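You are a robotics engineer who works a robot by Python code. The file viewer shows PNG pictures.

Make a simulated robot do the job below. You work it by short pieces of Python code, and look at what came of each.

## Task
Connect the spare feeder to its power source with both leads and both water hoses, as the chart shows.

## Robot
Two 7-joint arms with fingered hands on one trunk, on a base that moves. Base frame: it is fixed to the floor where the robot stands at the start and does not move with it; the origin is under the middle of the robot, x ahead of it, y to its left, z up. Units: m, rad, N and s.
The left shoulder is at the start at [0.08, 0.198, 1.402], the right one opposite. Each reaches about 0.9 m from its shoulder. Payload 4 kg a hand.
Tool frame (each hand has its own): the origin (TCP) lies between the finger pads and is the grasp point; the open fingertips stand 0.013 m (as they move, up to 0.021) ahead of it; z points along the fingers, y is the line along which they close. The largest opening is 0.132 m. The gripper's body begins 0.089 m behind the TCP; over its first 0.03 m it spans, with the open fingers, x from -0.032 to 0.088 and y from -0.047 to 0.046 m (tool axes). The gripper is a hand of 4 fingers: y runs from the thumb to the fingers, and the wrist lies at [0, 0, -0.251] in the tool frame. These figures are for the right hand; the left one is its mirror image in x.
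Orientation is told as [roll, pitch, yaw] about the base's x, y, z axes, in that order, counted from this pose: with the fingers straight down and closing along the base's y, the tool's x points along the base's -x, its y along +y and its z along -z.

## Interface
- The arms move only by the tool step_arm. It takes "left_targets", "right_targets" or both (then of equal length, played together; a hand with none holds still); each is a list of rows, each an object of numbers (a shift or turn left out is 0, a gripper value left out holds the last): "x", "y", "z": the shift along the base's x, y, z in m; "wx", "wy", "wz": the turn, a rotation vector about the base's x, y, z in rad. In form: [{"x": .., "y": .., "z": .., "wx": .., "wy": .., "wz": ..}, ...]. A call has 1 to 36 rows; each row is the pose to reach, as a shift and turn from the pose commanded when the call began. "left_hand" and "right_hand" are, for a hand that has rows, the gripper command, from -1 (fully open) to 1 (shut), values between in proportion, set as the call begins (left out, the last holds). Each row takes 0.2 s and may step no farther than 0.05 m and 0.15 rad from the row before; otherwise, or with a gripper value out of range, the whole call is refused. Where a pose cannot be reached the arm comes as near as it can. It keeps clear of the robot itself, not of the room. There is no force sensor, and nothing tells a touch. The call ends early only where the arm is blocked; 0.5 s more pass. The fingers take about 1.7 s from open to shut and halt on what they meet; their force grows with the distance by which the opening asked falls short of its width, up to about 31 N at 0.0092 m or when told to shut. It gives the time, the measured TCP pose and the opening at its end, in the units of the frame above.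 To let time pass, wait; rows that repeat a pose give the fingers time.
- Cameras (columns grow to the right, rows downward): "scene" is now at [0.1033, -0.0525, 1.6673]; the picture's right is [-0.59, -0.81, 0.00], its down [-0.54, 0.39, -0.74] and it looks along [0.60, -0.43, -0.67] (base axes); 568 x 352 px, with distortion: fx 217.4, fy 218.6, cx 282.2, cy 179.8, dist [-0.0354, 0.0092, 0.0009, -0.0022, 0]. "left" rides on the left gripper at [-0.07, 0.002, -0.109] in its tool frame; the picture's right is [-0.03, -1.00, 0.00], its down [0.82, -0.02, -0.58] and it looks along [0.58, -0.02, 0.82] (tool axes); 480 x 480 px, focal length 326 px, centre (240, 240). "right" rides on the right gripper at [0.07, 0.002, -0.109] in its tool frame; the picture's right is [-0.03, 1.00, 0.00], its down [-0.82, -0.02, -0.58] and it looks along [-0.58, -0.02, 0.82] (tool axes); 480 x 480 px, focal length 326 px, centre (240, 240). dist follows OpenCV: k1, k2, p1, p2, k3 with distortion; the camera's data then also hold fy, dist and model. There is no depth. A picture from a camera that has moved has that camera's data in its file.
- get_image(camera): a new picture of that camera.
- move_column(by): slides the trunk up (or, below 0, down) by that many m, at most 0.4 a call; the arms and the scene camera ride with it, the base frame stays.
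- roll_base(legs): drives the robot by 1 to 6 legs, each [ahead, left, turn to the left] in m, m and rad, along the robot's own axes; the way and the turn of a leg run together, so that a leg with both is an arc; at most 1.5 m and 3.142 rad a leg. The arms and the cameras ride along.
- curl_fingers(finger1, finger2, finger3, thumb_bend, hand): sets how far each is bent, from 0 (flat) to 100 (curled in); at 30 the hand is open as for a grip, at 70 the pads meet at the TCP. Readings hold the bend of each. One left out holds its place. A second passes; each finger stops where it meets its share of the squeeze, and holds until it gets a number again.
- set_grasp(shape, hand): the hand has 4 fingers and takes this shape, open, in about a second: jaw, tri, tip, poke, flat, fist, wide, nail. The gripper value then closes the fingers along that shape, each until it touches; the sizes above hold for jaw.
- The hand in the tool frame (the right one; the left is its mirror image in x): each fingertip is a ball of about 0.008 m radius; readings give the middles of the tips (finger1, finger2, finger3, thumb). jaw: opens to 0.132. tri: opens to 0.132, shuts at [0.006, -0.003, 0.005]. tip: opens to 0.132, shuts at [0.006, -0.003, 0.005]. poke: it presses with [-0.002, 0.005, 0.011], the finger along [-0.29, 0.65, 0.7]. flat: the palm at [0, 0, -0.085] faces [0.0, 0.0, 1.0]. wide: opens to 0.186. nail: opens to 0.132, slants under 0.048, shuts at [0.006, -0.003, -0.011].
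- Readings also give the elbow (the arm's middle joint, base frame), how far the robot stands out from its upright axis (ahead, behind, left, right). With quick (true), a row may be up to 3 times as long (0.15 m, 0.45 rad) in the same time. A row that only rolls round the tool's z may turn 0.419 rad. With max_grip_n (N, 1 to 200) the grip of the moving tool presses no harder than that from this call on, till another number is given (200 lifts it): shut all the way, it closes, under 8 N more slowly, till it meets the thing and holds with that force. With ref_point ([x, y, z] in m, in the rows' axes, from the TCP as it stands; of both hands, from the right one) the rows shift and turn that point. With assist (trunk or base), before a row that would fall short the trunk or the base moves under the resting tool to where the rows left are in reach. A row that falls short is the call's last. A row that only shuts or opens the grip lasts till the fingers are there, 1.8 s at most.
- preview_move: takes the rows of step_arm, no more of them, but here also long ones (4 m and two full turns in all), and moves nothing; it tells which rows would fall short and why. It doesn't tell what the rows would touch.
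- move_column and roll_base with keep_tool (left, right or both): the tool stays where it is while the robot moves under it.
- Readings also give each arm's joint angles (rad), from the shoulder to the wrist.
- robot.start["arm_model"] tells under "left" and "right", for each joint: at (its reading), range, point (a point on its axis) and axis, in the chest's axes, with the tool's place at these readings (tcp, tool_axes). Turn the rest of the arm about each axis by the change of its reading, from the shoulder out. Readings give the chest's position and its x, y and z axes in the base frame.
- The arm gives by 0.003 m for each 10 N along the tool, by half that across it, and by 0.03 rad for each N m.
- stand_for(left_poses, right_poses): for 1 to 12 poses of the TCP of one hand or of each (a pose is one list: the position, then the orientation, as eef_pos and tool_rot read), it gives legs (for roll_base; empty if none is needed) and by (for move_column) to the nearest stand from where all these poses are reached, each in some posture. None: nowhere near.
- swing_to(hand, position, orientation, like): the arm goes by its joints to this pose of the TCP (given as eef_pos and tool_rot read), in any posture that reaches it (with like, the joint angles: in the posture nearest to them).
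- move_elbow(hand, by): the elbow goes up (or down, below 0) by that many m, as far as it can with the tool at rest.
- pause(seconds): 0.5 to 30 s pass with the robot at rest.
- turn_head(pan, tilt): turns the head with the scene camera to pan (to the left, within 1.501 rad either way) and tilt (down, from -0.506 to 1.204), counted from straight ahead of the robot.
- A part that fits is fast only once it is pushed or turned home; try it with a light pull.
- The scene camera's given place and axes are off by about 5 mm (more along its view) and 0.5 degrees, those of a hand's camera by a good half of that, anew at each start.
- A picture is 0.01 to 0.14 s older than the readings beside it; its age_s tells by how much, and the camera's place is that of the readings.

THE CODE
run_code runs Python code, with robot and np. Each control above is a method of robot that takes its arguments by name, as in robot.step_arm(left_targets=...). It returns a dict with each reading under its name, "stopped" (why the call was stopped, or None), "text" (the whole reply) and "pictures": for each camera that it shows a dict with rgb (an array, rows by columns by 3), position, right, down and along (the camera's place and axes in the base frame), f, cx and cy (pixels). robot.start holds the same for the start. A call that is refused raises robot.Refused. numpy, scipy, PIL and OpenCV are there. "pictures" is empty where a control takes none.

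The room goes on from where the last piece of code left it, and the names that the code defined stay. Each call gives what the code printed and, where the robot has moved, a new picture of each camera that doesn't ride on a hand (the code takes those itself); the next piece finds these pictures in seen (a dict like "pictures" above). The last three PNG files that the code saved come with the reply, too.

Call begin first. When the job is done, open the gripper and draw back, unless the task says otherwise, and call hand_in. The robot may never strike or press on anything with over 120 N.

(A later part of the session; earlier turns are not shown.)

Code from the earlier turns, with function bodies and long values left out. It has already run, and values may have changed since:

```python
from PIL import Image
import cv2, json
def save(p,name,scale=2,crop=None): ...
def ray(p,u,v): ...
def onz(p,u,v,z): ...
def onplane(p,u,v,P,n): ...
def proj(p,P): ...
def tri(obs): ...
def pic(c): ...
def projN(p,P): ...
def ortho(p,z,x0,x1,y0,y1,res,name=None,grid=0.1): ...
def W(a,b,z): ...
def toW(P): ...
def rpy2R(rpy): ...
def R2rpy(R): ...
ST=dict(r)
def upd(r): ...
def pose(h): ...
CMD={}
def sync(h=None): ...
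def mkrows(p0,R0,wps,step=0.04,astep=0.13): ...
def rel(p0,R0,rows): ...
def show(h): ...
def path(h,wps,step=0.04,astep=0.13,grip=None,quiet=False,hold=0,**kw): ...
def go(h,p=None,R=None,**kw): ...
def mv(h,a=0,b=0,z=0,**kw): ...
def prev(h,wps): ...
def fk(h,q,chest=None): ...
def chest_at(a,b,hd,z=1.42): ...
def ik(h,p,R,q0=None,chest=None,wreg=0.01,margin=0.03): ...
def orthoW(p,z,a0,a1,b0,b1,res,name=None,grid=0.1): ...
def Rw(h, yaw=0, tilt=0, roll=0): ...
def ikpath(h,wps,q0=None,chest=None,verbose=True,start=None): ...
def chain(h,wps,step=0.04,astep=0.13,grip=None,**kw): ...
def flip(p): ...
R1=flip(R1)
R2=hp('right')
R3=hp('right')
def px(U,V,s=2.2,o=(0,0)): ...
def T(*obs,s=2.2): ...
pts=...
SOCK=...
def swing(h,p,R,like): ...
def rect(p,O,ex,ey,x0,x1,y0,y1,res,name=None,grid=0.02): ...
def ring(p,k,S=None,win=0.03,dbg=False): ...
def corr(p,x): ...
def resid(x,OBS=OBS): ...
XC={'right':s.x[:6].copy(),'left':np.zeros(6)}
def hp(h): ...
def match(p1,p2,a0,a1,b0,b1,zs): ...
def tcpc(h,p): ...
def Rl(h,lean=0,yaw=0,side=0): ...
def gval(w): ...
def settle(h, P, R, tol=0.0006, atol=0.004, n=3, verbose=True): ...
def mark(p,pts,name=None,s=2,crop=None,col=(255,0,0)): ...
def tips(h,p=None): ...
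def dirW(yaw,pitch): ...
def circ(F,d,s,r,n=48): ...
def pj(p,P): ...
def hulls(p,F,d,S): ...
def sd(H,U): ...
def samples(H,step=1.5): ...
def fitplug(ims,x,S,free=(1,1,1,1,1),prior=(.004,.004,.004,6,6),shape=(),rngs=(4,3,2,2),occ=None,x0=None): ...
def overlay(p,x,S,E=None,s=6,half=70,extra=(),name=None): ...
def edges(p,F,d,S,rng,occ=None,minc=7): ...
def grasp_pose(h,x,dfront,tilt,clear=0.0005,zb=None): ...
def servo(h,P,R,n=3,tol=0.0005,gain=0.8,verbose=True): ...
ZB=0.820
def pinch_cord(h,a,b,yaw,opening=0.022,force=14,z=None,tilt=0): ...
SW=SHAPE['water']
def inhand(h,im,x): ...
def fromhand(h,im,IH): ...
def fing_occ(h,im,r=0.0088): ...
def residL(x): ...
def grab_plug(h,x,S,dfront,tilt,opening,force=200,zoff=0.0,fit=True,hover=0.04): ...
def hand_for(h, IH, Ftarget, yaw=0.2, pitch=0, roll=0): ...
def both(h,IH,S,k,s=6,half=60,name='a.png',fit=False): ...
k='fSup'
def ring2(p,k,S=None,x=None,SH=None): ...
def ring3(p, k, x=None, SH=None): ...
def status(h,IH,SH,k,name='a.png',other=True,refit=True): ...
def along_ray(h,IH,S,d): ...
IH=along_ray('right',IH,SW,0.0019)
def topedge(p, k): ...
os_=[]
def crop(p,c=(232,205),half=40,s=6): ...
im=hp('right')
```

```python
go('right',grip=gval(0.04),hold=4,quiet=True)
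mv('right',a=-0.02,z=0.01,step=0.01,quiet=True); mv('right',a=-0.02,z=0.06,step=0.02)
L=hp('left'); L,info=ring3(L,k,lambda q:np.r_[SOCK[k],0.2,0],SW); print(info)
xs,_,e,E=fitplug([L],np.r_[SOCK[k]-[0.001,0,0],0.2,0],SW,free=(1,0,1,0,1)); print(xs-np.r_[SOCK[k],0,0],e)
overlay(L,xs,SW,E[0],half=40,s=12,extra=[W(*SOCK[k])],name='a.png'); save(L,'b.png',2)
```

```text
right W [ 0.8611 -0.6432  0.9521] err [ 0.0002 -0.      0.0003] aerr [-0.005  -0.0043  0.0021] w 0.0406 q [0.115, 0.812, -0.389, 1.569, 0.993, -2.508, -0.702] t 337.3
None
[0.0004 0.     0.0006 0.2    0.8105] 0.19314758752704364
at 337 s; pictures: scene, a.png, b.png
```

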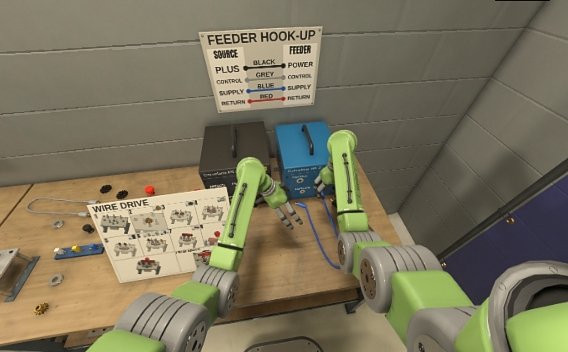

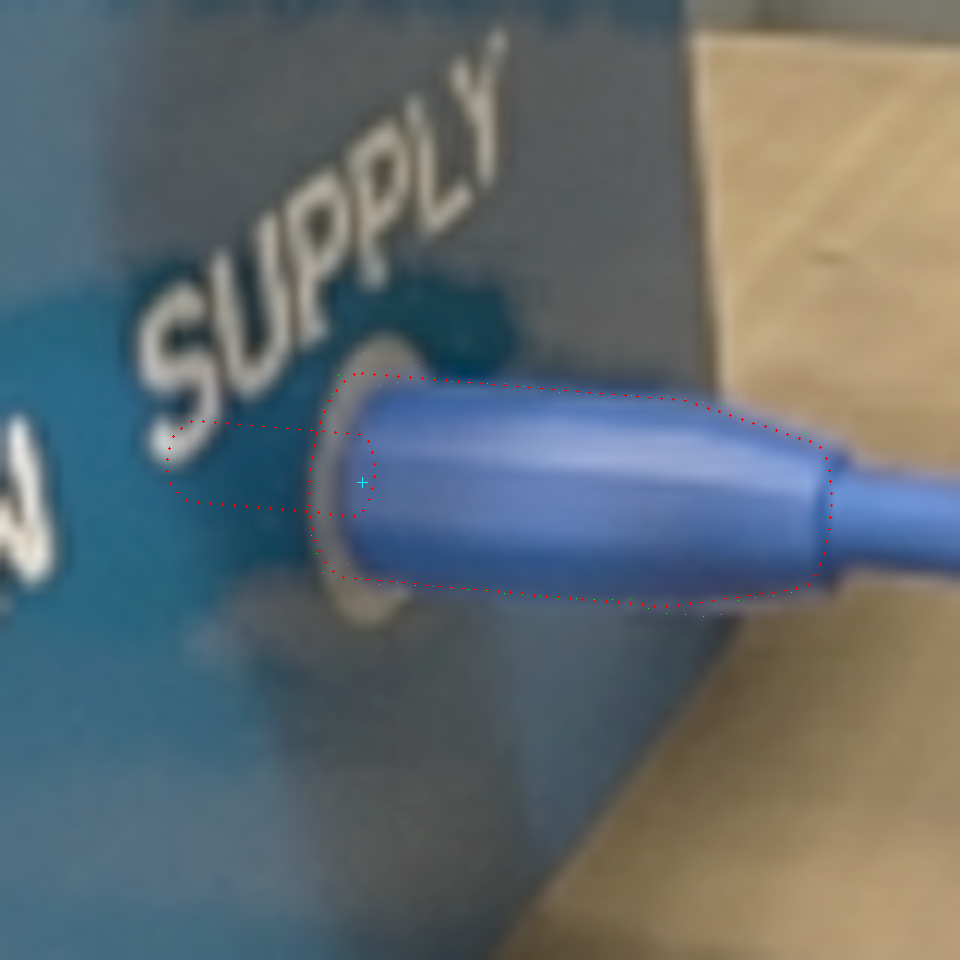

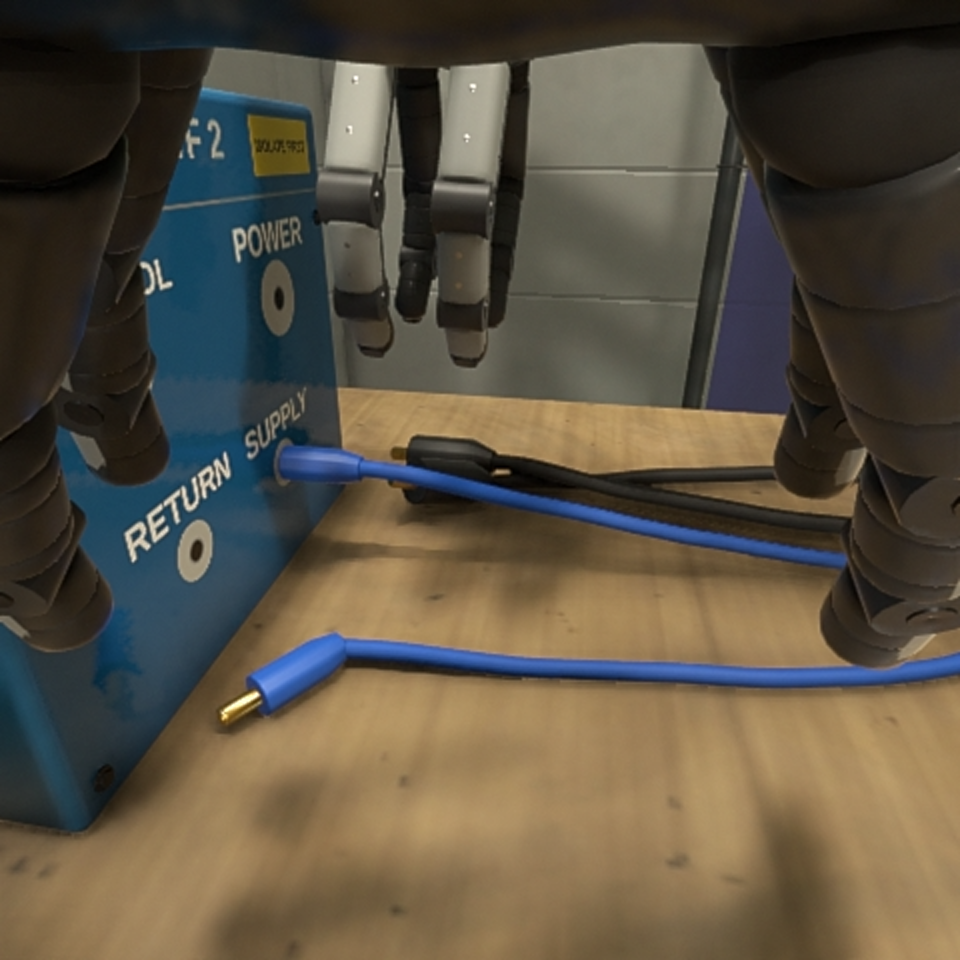

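```python
wl=[(W(0.74,-0.42,1.0),Rw('left',-70,35)),(W(0.68,-0.30,1.05),Rw('left',-50,45))]; q,wst=ikpath('left',wl)
chain('left',wl,step=0.03)
wr=[(W(0.80,-0.55,0.95),Rw('right',10,5)),(W(0.80,-0.50,0.92),Rw('right',15,5))]; q,wst=ikpath('right',wr)
chain('right',wr,grip=gval(0.07),hold=2)
im=hp('right'); save(im,'a.png',2); orthoW(im,ZB+0.006,0.74,0.94,-0.60,-0.40,0.00025,'b.png',grid=0.02); save(hp('left'),'c.png',1.5)
```

```text
0 [-0.27  0.29 -0.14  2.09  1.34 -2.3  -1.45] err 0.0000 0.0000 worst 0.0000 wrist [ 0.69 -0.28  1.21] elb [ 0.44 -0.22  1.04]
1 [ 0.1  -0.07 -0.06  2.54  1.49 -2.3  -1.34] err 0.0000 0.0000 worst 0.0000 wrist [ 0.57 -0.16  1.23] elb [ 0.33 -0.19  1.03]
left W [ 0.6787 -0.3032  1.0505] err [-0.0013 -0.0032  0.0005] aerr [-0.0066 -0.0055  0.0001] w 0.1319 q [0.094, -0.099, -0.044, 2.538, 1.473, -2.279, -1.356] t 340.1
0 [-0.06  0.63 -0.42  1.91  1.2  -2.74 -0.5 ] err 0.0000 0.0000 worst 0.0000 wrist [ 0.78 -0.55  1.2 ] elb [ 0.5  -0.57  1.07]
1 [-0.17  0.6  -0.41  1.82  1.   -2.51 -0.68] err 0.0000 0.0000 worst 0.0000 wrist [ 0.78 -0.51  1.17] elb [ 0.49 -0.55  1.07]
right W [ 0.7989 -0.4981  0.9178] err [-0.0011  0.0019 -0.0022] aerr [ 0.0043 -0.0006 -0.0014] w 0.0688 q [-0.173, 0.572, -0.368, 1.815, 0.997, -2.499, -0.672] t 342.4
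at 342 s; pictures: scene, a.png, b.png, c.png
```

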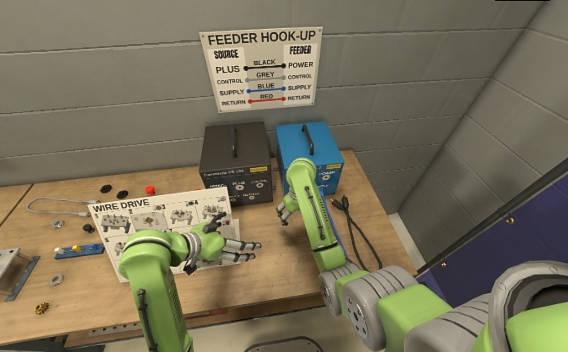

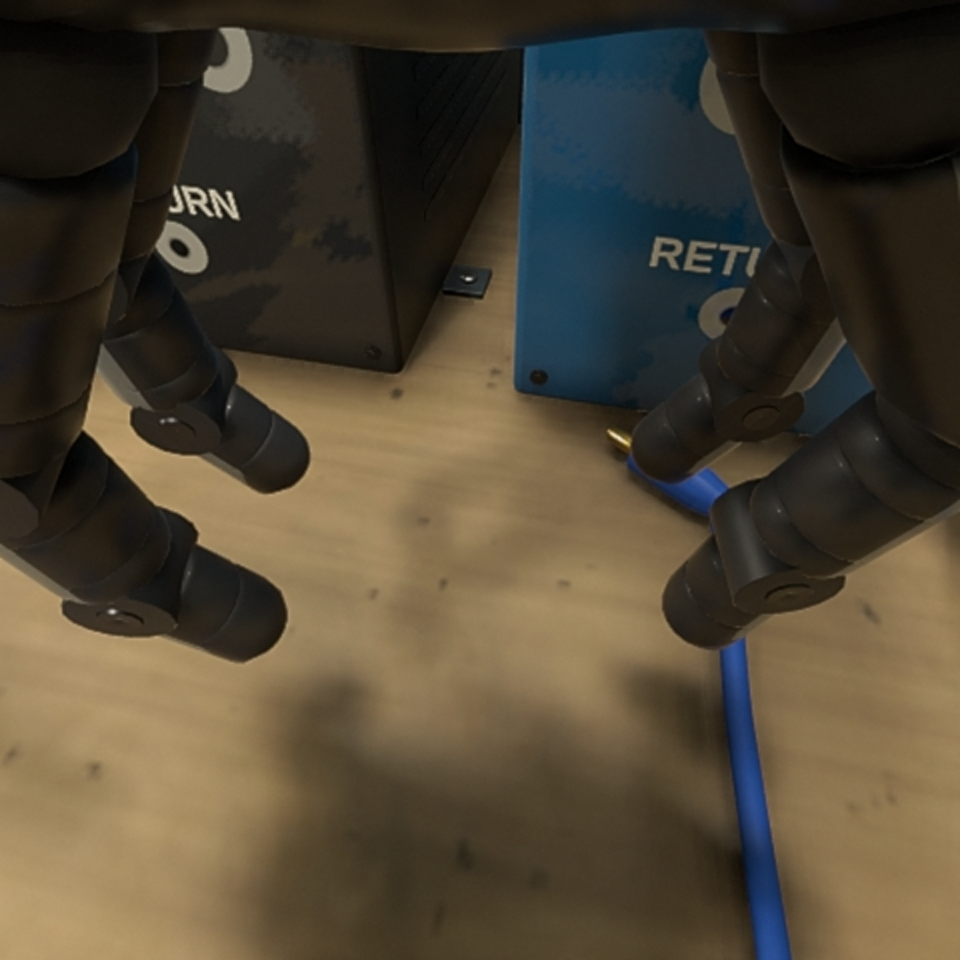

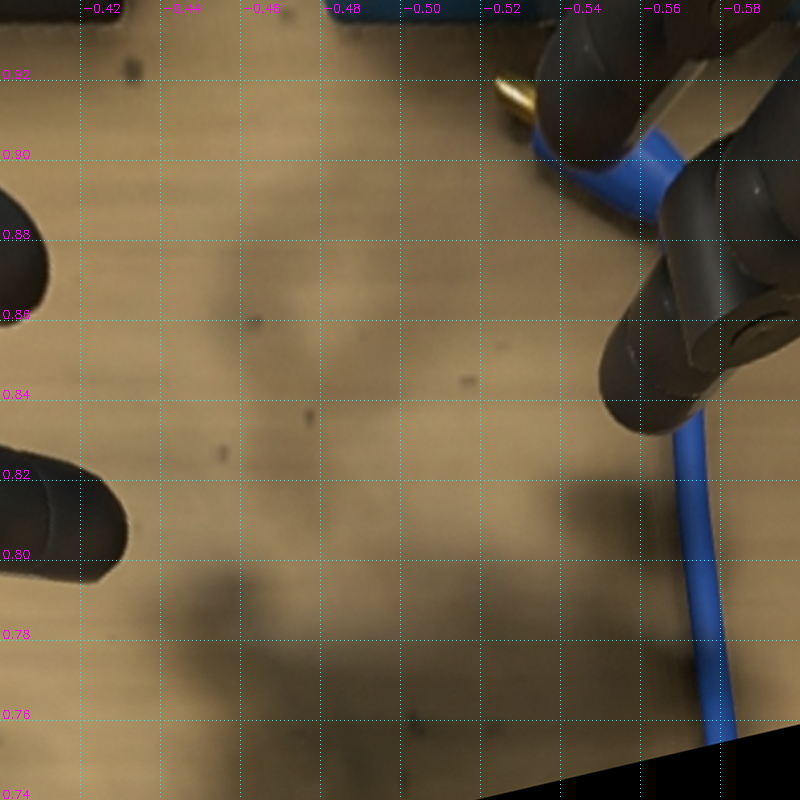

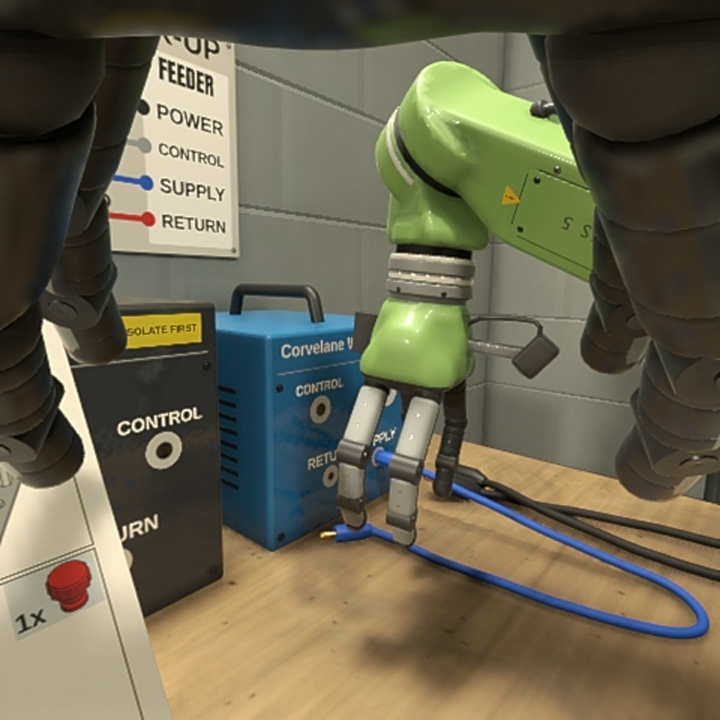

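```python
i1=pinch_cord('right',0.830,-0.5715,3,opening=0.02); i2=hp('right')
mv('right',z=0.05,a=-0.01,b=0.02,step=0.012)
chain('right',[(W(0.80,-0.46,0.885),Rw('right',22,0))],step=0.012,astep=0.08,hold=3)
i3=hp('right'); save(hp('left'),'b.png',1.5)
Image.fromarray(np.hstack([i1['rgb'],i2['rgb'],i3['rgb']])).save('a.png')
```

```text
right W [ 0.8319 -0.5718  0.8339] err [ 0.0019 -0.0003  0.0019] aerr [ 0.0001 -0.002   0.0076] w 0.0194 q [-0.023, 0.689, -0.389, 1.382, 0.7, -2.07, -0.909] t 346.1
[[0.0175, 0.0094, 0.0071], [-0.018, 0.0112, 0.0067], [-0.0179, -0.0093, 0.007], [0.0188, -0.0096, 0.0077]]
right W [ 0.8213 -0.5506  0.8814] err [ 0.0013  0.0009 -0.0006] aerr [-0.0007 -0.006   0.0076] w 0.0001 q [-0.066, 0.648, -0.361, 1.569, 0.871, -2.344, -0.695] t 348.9
right W [ 0.8014 -0.4604  0.8851] err [ 0.0014 -0.0004  0.0001] aerr [-0.0007  0.0019 -0.001 ] w 0.0001 q [-0.257, 0.628, -0.337, 1.581, 0.906, -2.395, -0.792] t 351.2
at 352 s; pictures: scene, b.png, a.png
```

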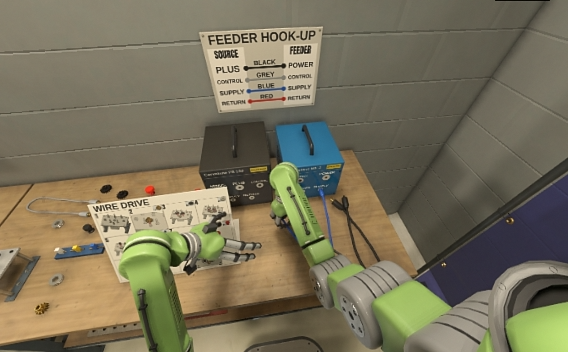

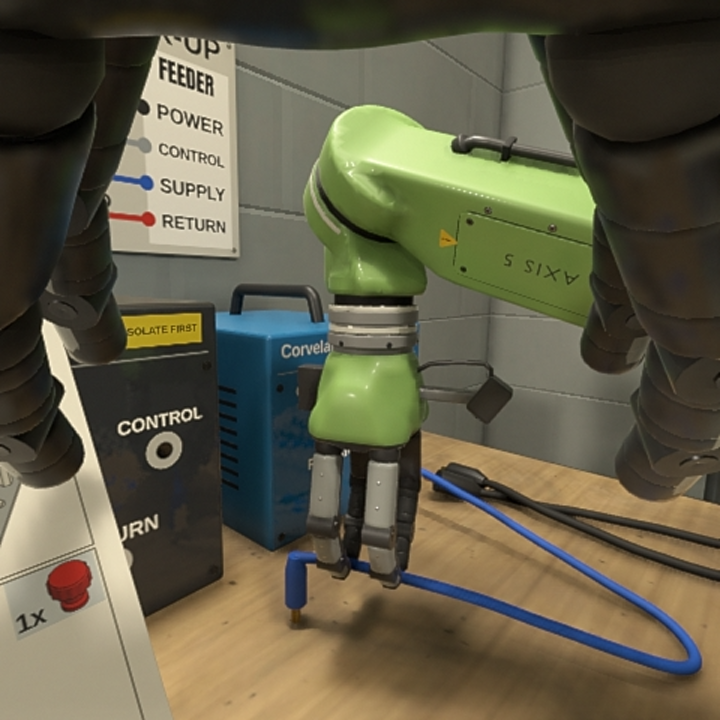

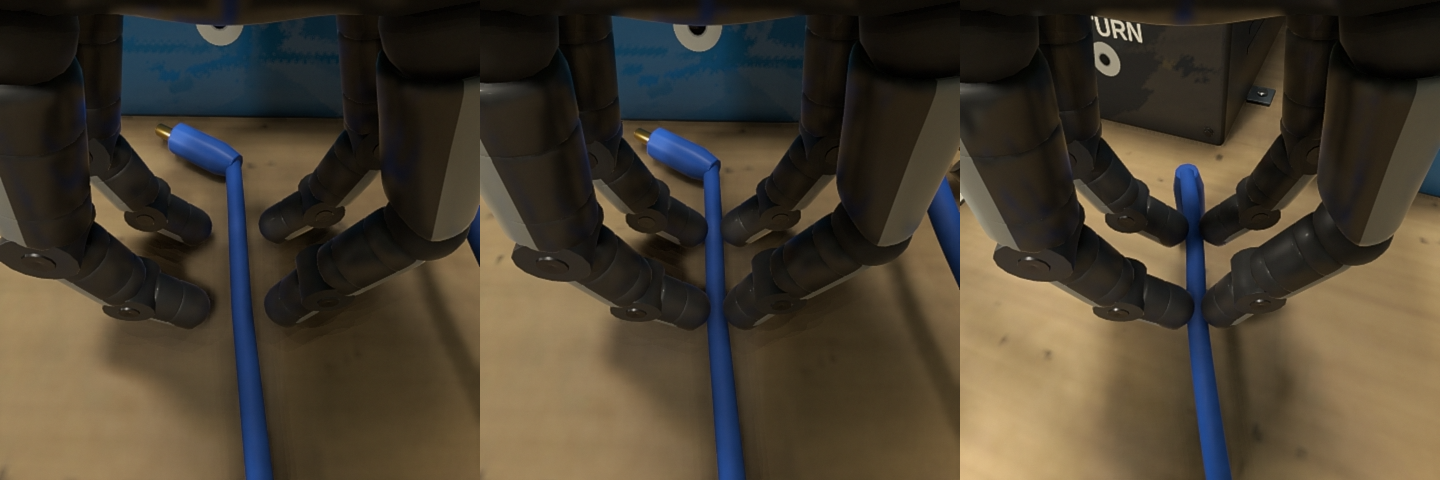

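```python
dv=np.array([np.cos(np.radians(22)),np.sin(np.radians(22)),0]); c0=np.array([0.825,-0.45,0.885])
wp=[c0,c0+[0,0,-0.006]-dv*0.012,c0+[0,0,-0.016]-dv*0.032,c0+[0,0,-0.032]-dv*0.05,c0+[0,0,-0.047]-dv*0.062]
chain('right',[(W(*p),Rw('right',22,0)) for p in wp],step=0.006,hold=2)
i1=hp('right')
go('right',grip=gval(0.034),hold=3,quiet=True)
mv('right',z=0.04,a=0.025,b=0.01,step=0.015,hold=1)
im=hp('right'); orthoW(im,ZB+0.008,0.77,0.91,-0.52,-0.38,0.0002,'b.png',grid=0.01); Image.fromarray(np.hstack([i1['rgb'],im['rgb']])).save('a.png')
```

```text
right W [ 0.7679 -0.4746  0.8377] err [ 0.0004 -0.0014 -0.0003] aerr [-0.0017 -0.0039  0.001 ] w 0.0001 q [-0.248, 0.497, -0.337, 1.625, 0.792, -2.232, -0.911] t 358.4
right W [ 0.7961 -0.4629  0.8763] err [ 0.0035  0.0004 -0.0017] aerr [-0.0024 -0.0021  0.001 ] w 0.0351 q [-0.255, 0.588, -0.309, 1.587, 0.887, -2.372, -0.812] t 361.2
at 361 s; pictures: scene, b.png, a.png
```

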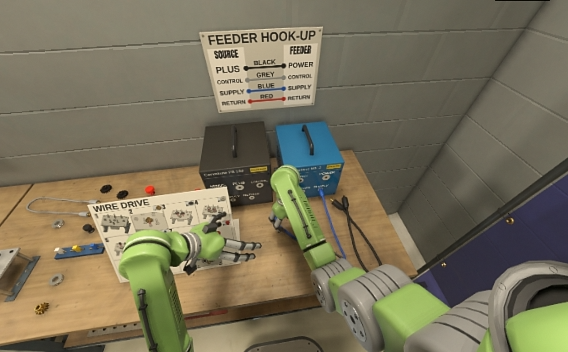

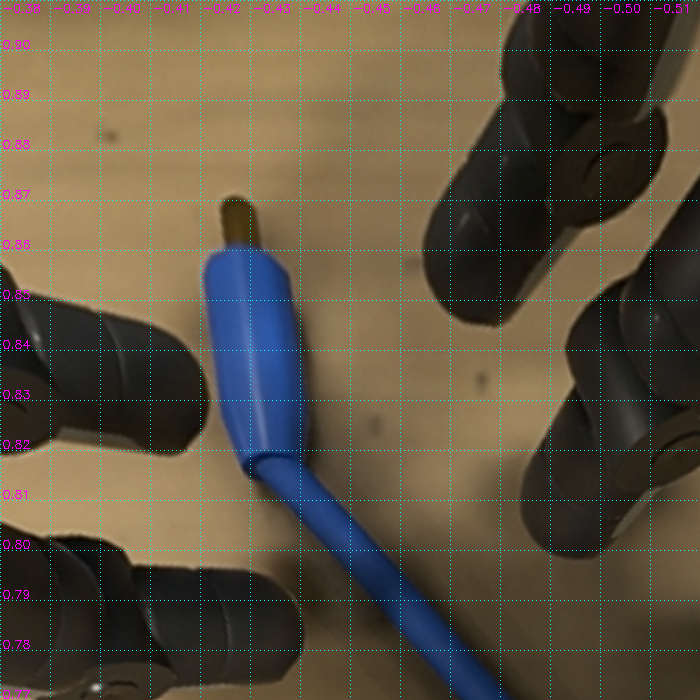

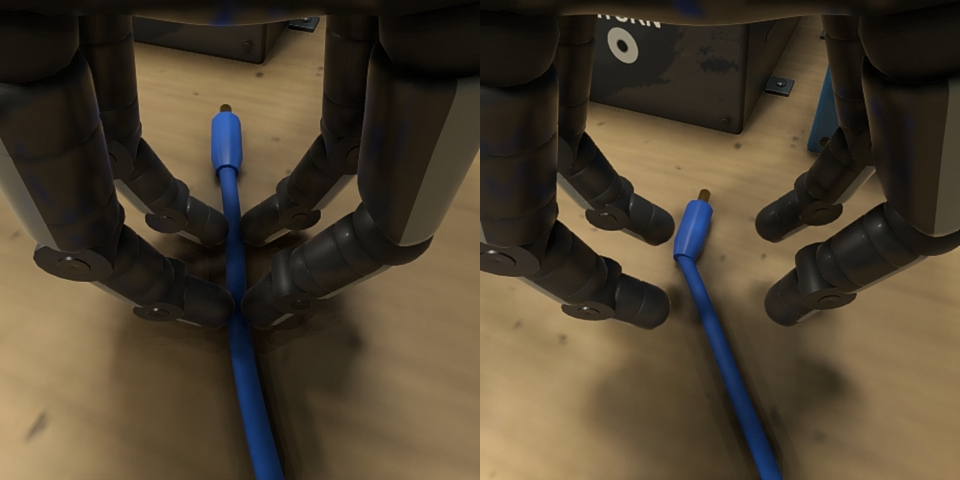

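```python
def grab_plug2(h,x,S,dfront,tilt,opening,dyaw=0,force=200,hover=0.04,zoff=0.0,rngs=(6,4,3,2,2)):
    x=np.array(x,float); os_=[]; half=60 if S['R']<0.01 else 80; sc=480//(2*half)
    def gp(x):
        c=W(*x[:3])-dirW(x[3],0)*dfront; y=x.copy(); y[3]+=dyaw; y[:3]=toW(c+dirW(y[3],0)*dfront); return grasp_pose(h,y,dfront,tilt,clear=zoff)
    PG,RG=gp(x)
    if not chain(h,[(PG+[0,0,hover],RG)],grip=gval(opening),hold=3,step=0.025,quiet=True): return None
    im=hp(h)
    x,_,e,E=fitplug([im],x,S,free=(1,1,0,1,0),rngs=rngs,occ=[fing_occ(h,im)]); print(x,e); os_.append(overlay(im,x,S,E[0],half=half,s=sc))
    PG,RG=gp(x); print(toW(PG))
    chain(h,[(PG+[0,0,0.014],RG)],hold=2,step=0.012,quiet=True)
    im=hp(h); p,Rm=tcpc(h,im); p=(p+pose(h)[0])/2; err=PG+[0,0,0.014]-p; print('err',toW(err)*1000); err[2]=0
    chain(h,[(PG+err*0.8+[0,0,-0.001],RG)],hold=2,step=0.004)
    im=hp(h); print(toW(tcpc(h,im)[0]))
    x,_,e,E=fitplug([im],x,S,free=(1,1,0,1,0),occ=[fing_occ(h,im)]); print(x,e); os_.append(overlay(im,x,S,E[0],half=half,s=sc,extra=tips(h,im)))
    go(h,grip=1,hold=4,max_grip_n=force); print(ST[h+'_fingertips'],ST[h+'_bend'])
    im=hp(h)
    c=W(*x[:3])-dirW(x[3],0)*dfront; x[3]+=dyaw; x[:3]=toW(c+dirW(x[3],0)*dfront)
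    x,_,e,E=fitplug([im],x,S,free=(1,1,0,1,0),rngs=rngs,occ=[fing_occ(h,im)]); print(x,e); os_.append(overlay(im,x,S,E[0],half=half,s=sc,extra=tips(h,im)))
    IH=inhand(h,im,x); print('IH',IH)
    mv(h,z=0.03,step=0.008,hold=3,quiet=True); im=hp(h); print(ST[h+'_fingertips'])
    os_.append(overlay(im,fromhand(h,im,IH),S,None,half=half,s=sc))
    Image.fromarray(np.vstack([np.hstack(os_[:2]),np.hstack(os_[2:])])).save('a.png'); save(im,'b.png',1.5)
    return IH
IH=grab_plug2('right',[0.8535,-0.429,ZB+0.008,8,0],SW,0.016,1.5,0.034,dyaw=14)
```

```text
[ 0.8532 -0.4292  0.828   7.7859  0.    ] 0.07891413034258221
[ 0.8205 -0.4381  0.834 ]
err [-1.0486 -0.1226  0.0187]
right W [ 0.8204 -0.4393  0.8356] err [ 0.0007 -0.001   0.0026] aerr [0.0023 0.0022 0.0018] w 0.0354 q [-0.286, 0.67, -0.326, 1.335, 0.681, -2.026, -0.993] t 364.7
[ 0.8212 -0.4388  0.8345]
[ 0.8544 -0.43    0.828   7.6304  0.    ] 0.3738541644487441
right W [ 0.8227 -0.4384  0.836 ] err [ 0.0031 -0.0002  0.003 ] aerr [ 0.0016 -0.0013  0.0028] w 0.011 q [-0.288, 0.67, -0.326, 1.337, 0.679, -2.028, -0.991] t 366.2
[[0.018, 0.0144, 0.0045], [-0.0181, 0.0167, 0.006], [-0.0178, -0.0166, 0.0047], [0.0188, -0.0127, 0.0052]] [66.0, 65.0, 65.0, 68.0]
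[ 0.8508 -0.4268  0.828  24.7227  0.    ] 0.3803939197695385
IH (array([-0.0315, -0.002 ,  0.0073]), array([-0.9983,  0.0502,  0.0263]))
[[0.0182, 0.0121, 0.0057], [-0.0179, 0.0122, 0.0044], [-0.0183, -0.0138, 0.0037], [0.0191, -0.0078, 0.0062]]
at 368 s; pictures: scene, a.png, b.png
```

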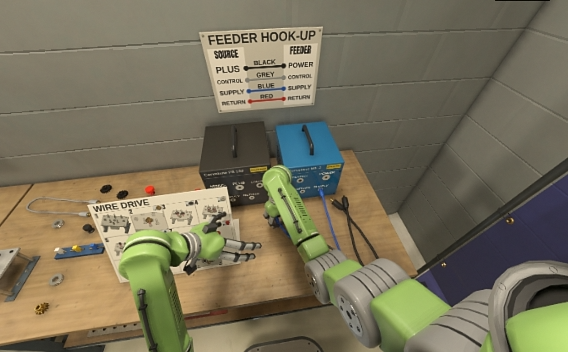

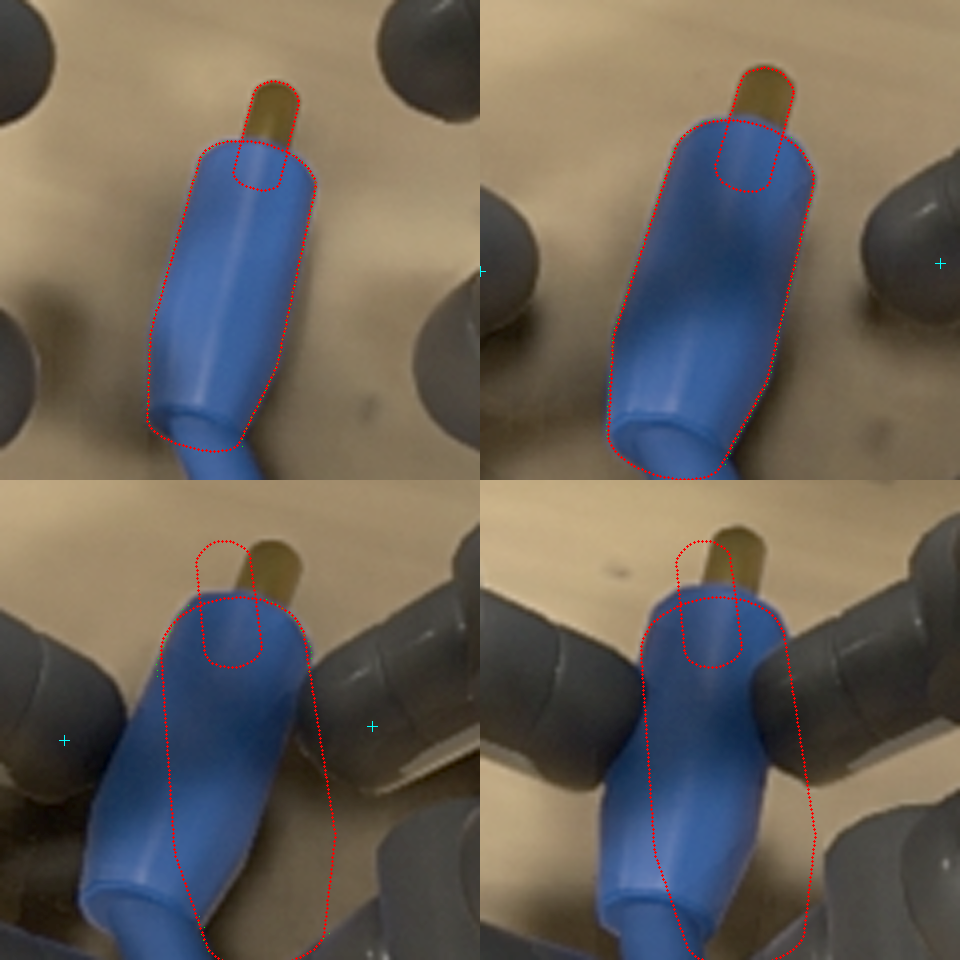

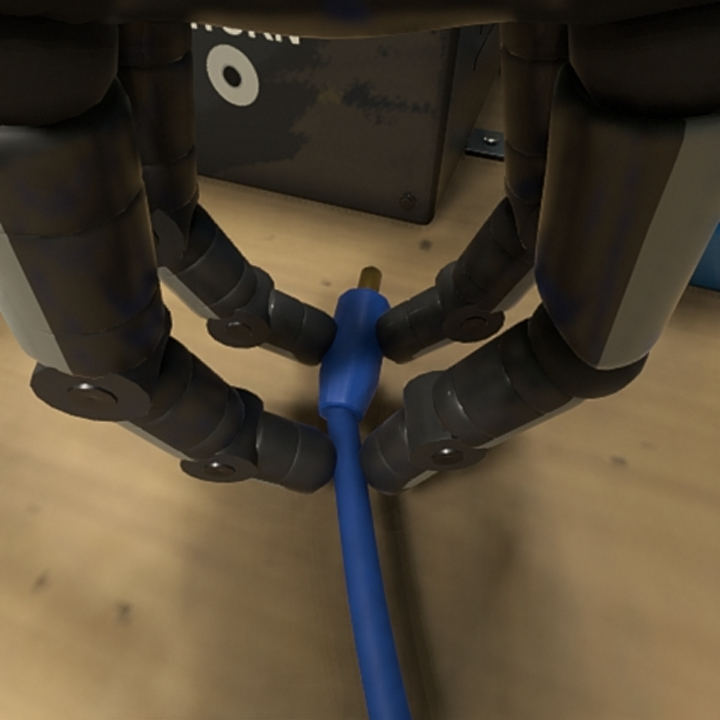

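```python
im=hp('right'); x=fromhand('right',im,IH); c=W(*x[:3])-dirW(x[3],0)*0.014; x[3]-=12; x[:3]=toW(c+dirW(x[3],0)*0.015)
x,_,e,E=fitplug([im],x,SW,free=(1,1,0,1,0),rngs=(4,3,2,2),occ=[fing_occ('right',im,0.0095)]); IH=inhand('right',im,x); print(x,e,IH)
overlay(im,x,SW,E[0],half=60,s=6,name='a.png')
R1c,R2c,R3c=[corr(p,XC['right']) for p in (R1,R2,R3)]
m={id(R1):R1c,id(R2):R2c,id(R3):R3c}
for kk in ['sCtl','sSup','cardback','cardtop','strut','srcTR','hnd']: print(kk,*T(*[(m[id(p)],U,V) for p,U,V in pts[kk]]))
print('cardfront',toW(onz(R3c,*px(22,985),ZB+0.002)),toW(onz(R2c,*px(160,1050),ZB+0.002)))
print('card edge mid',[toW(onplane(R2c,*px(U,V),W(0,-0.277,0),W(0,1,0))) for U,V in [(314,252),(262,520),(215,780),(166,1050)]])
```

```text
[ 0.8519 -0.428   0.8545 15.125  -0.1193] 0.2484699654298197 (array([-0.0333, -0.0025,  0.0073]), array([-0.9927, -0.1175,  0.0263]))
sCtl [ 0.9305 -0.3829  0.9526] [0.0005, 0.0007, 0.0007]
sSup [ 0.9312 -0.2637  0.8779] [0.0008, 0.0007, 0.0008]
cardback [ 0.8726 -0.2775  0.824 ] [0.0003, 0.0002, 0.0004]
cardtop [ 0.8295 -0.2804  1.0855] [0.0005, 0.0005]
strut [ 0.8593 -0.1952  0.8258] [0.0006, 0.0006]
srcTR [ 0.9353 -0.4305  1.0587] [0.0012, 0.0005, 0.0008]
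hnd [ 1.0117 -0.3044  1.1017] [0.006, 0.003, 0.0031]
cardfront [ 0.683  -0.2779  0.822 ] [ 0.6923 -0.2728  0.822 ]
card edge mid [array([ 0.8347, -0.277 ,  1.086 ]), array([ 0.7811, -0.277 ,  0.991 ]), array([ 0.7354, -0.277 ,  0.9062]), array([ 0.6915, -0.277 ,  0.8251])]
at 368 s; pictures: a.png
```

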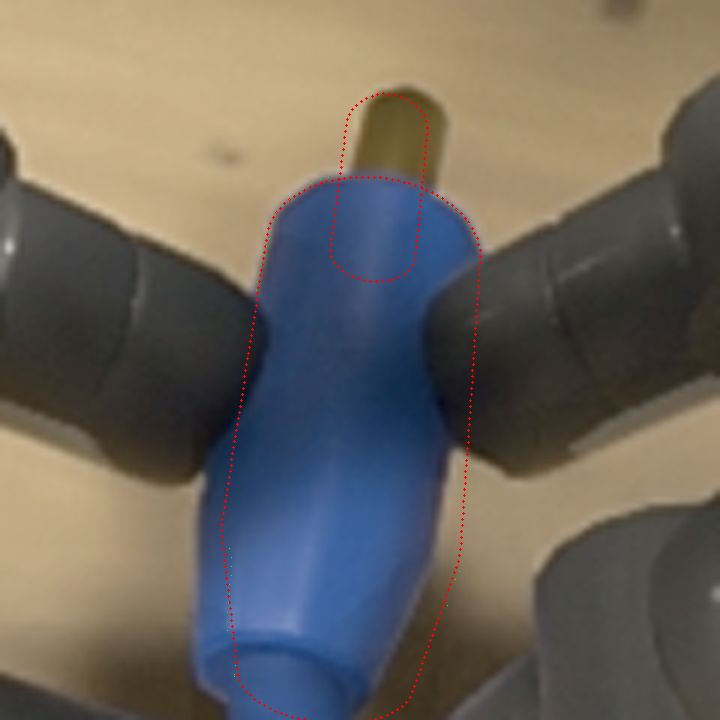

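```python
P,R=CMD['right']; c=P+R@np.array([-0.018,0,0]); R2_=Rw('right',52,1.5); P2=c-R2_@np.array([-0.018,0,0])+W(-0.01,0,0)
chain('right',[(P2,R2_)],step=0.01,astep=0.08,quiet=True); P2[2]=0.836
chain('right',[(P2,R2_)],step=0.008,hold=1)
go('right',grip=gval(0.04),hold=4,quiet=True)
mv('right',z=0.04,step=0.015,hold=1)
im=hp('right'); orthoW(im,ZB+0.008,0.76,0.90,-0.51,-0.37,0.0002,'b.png',grid=0.01);
```

```text
right W [ 0.8179 -0.4457  0.8363] err [0.0026 0.     0.0003] aerr [-0.0005  0.0029 -0.0025] w 0.003 q [-0.269, 0.639, -0.29, 1.346, 0.712, -2.061, -1.513] t 371.3
right W [ 0.8171 -0.4457  0.8749] err [ 0.0018  0.     -0.0011] aerr [-0.0005  0.0029 -0.0025] w 0.0412 q [-0.269, 0.62, -0.248, 1.45, 0.833, -2.264, -1.389] t 374.2
at 374 s; pictures: scene, b.png
```

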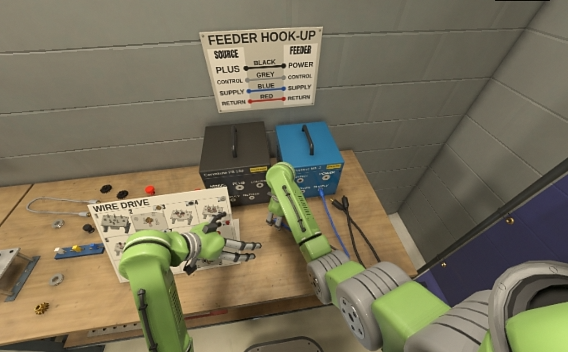

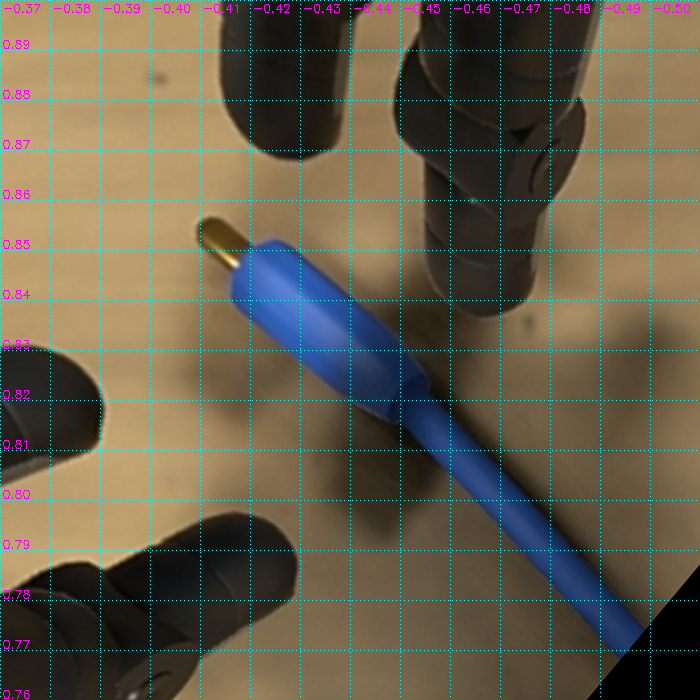

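```python
IH=grab_plug2('right',[0.8435,-0.423,ZB+0.008,50,0],SW,0.017,1.5,0.032,dyaw=0)
```

```text
[ 0.8435 -0.4243  0.828  49.8985  0.    ] 0.15350595256680322
[ 0.8209 -0.4511  0.834 ]
err [-2.0258  0.0677  1.4677]
right W [ 0.8216 -0.4508  0.8336] err [0.0023 0.0003 0.0006] aerr [-0.0035 -0.0023 -0.001 ] w 0.0317 q [-0.258, 0.639, -0.274, 1.319, 0.695, -2.04, -1.501] t 378.1
[ 0.8227 -0.4508  0.8342]
[ 0.8447 -0.4237  0.828  50.071   0.    ] 0.17483744157689785
right W [ 0.8213 -0.4512  0.8352] err [ 0.002  -0.0001  0.0022] aerr [-0.0044 -0.0002 -0.002 ] w 0.0043 q [-0.257, 0.641, -0.274, 1.319, 0.7, -2.046, -1.497] t 379.6
[[0.0176, 0.0165, 0.0053], [-0.0176, 0.0153, 0.0053], [-0.0181, -0.0151, 0.0051], [0.0189, -0.0079, 0.0058]] [65.0, 65.0, 66.0, 70.0]
[ 0.845  -0.4248  0.828  43.1201  0.    ] 0.24481559036223643
IH (array([-0.035 , -0.0003,  0.0087]), array([-0.993 , -0.1165,  0.0226]))
[[0.0176, 0.0161, 0.0057], [-0.0181, 0.0126, 0.0034], [-0.0181, -0.0109, 0.004], [0.0188, -0.0056, 0.0055]]
at 382 s; pictures: scene, a.png, b.png
```

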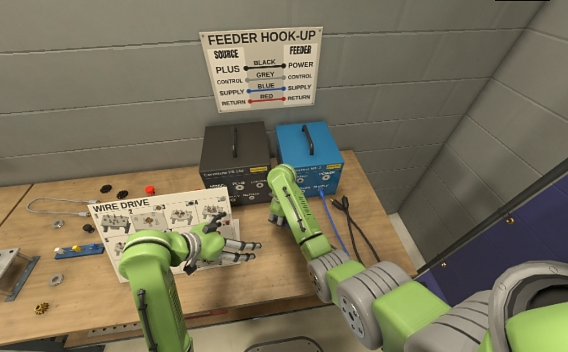

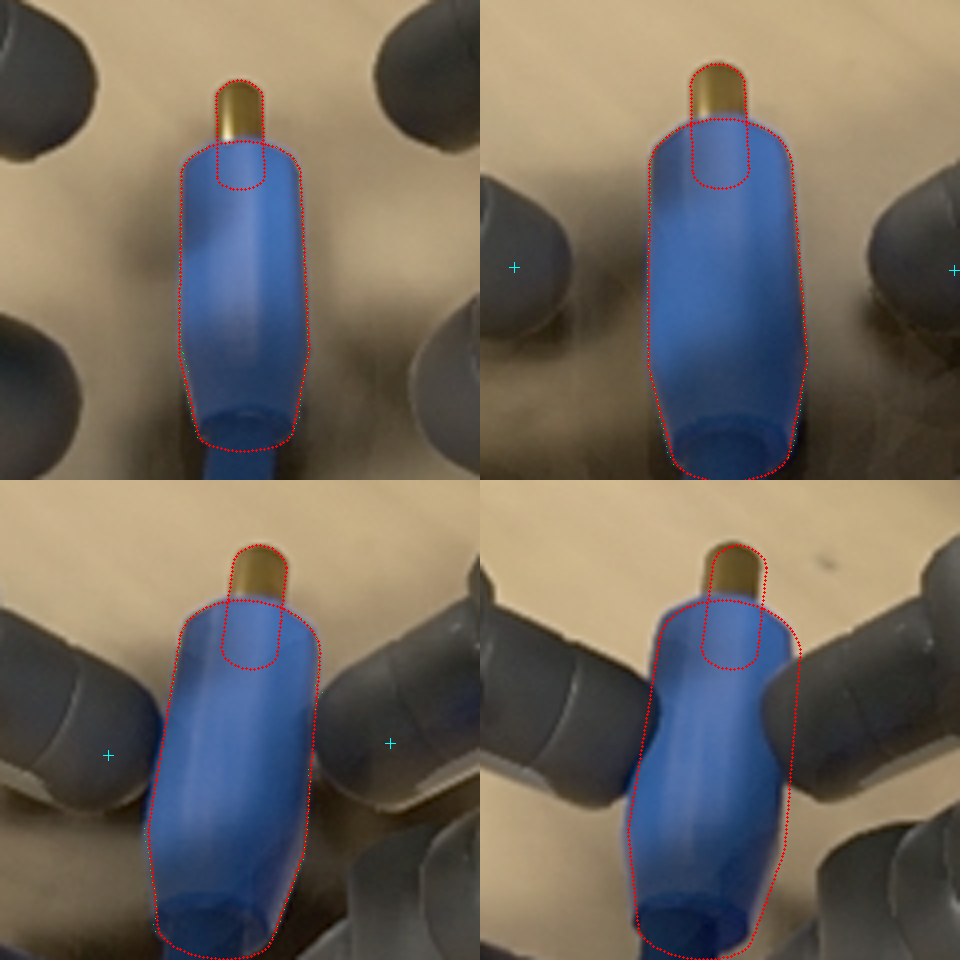

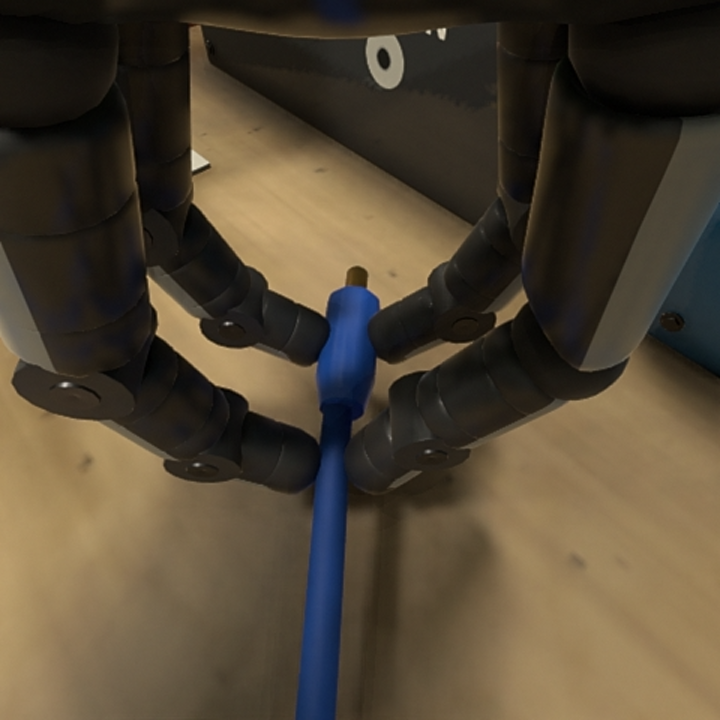

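```python
def refit_IH(h,IH,S,name=None,rngs=(4,3,2,2)):
    im=hp(h); x=fromhand(h,im,IH)
    # keep the depth along the ray as it is: fit in the hand's own plane
    x2,_,e,E=fitplug([im],x,S,free=(1,1,0,1,0),rngs=rngs,occ=[fing_occ(h,im,0.0095)]); print('refit',np.round((x2-x)[:3]*1000,1),round((x2-x)[3],1),round(e,2))
    if name: overlay(im,x2,S,E[0],half=60 if S['R']<0.01 else 80,s=6 if S['R']<0.01 else 4,name=name)
    return inhand(h,im,x2)
def anchor(p,ks):
    # shift a picture's camera so that the free rings it sees fall where they belong
    A=np.eye(3)/0.001**2; b=np.zeros(3); used=[]
    for k_ in ks:
        uv=proj(p,W(*SOCK[k_]))
        if not(25<uv[0]<455 and 25<uv[1]<455): continue
        rg=ring2(p,k_)
        if rg is None or rg[2]<60 or rg[3]>0.15: continue
        v=W(*rg[0])-p['position']; v/=np.linalg.norm(v); M=(np.eye(3)-np.outer(v,v))/0.0002**2
        A+=M; b+=M@(W(*SOCK[k_])-W(*rg[0])); used.append(k_)
    d=np.linalg.solve(A,b); q=dict(p); q['position']=p['position']+d; print(' anchor',used,np.round(toW(d)*1000,1)); return q
chain('right',[(W(0.82,-0.53,0.905),Rw('right',38,2))],step=0.012,hold=2)
wl=[(W(0.70,-0.39,0.96),Rw('left',-58,40))]; ikpath('left',wl); chain('left',wl,step=0.03,hold=2)
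IH=refit_IH('right',IH,SW)
FREE=['sSup','sRet','sPlus','sCtl','fCtl','fPow','fRet']
def depth_view(h,IH,S,name='a.png'):
    im=anchor(hp(h),FREE); L=anchor(hp('left' if h=='right' else 'right'),FREE); xh=fromhand(h,im,IH)
    ex=[W(*fromhand(h,im,along_ray(h,IH,S,d))[:3])+dirW(*xh[3:])*S['Lp'] for d in(-0.004,0,0.004)]
    half=60 if S['R']<0.01 else 80
    a=overlay(im,xh,S,None,half=half,s=720//(2*half)); b=overlay(L,xh,S,None,half=half//2,s=720//half,extra=ex)
    hh=min(a.shape[0],b.shape[0]); Image.fromarray(np.hstack([a[:hh],b[:hh]])).save(name); return im,L,xh
im,L,xh=depth_view('right',IH,SW); save(L,'b.png',1.5); save(im,'c.png',1.5)
```

```text
right W [ 0.822  -0.5305  0.9042] err [ 0.002  -0.0005 -0.0008] aerr [ 0.0033 -0.0026  0.0048] w 0.0002 q [-0.096, 0.557, -0.175, 1.546, 0.958, -2.435, -1.204] t 383.9
0 [-0.23  0.   -0.16  2.26  1.08 -1.9  -1.61] err 0.0000 0.0000 worst 0.0000 wrist [ 0.61 -0.25  1.15] elb [ 0.34 -0.19  1.03]
left W [ 0.6957 -0.3923  0.9601] err [-0.0043 -0.0023  0.0001] aerr [-0.0007 -0.0005 -0.0003] w 0.1319 q [-0.237, -0.023, -0.148, 2.279, 1.077, -1.901, -1.604] t 385.4
refit [-0.2  0.7  0. ] 0.5 0.21
 anchor ['sRet'] [0.5 0.5 1.5]
 anchor ['fCtl'] [-0.   0.  -0.4]
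at 385 s; pictures: scene, a.png, b.png, c.png
```

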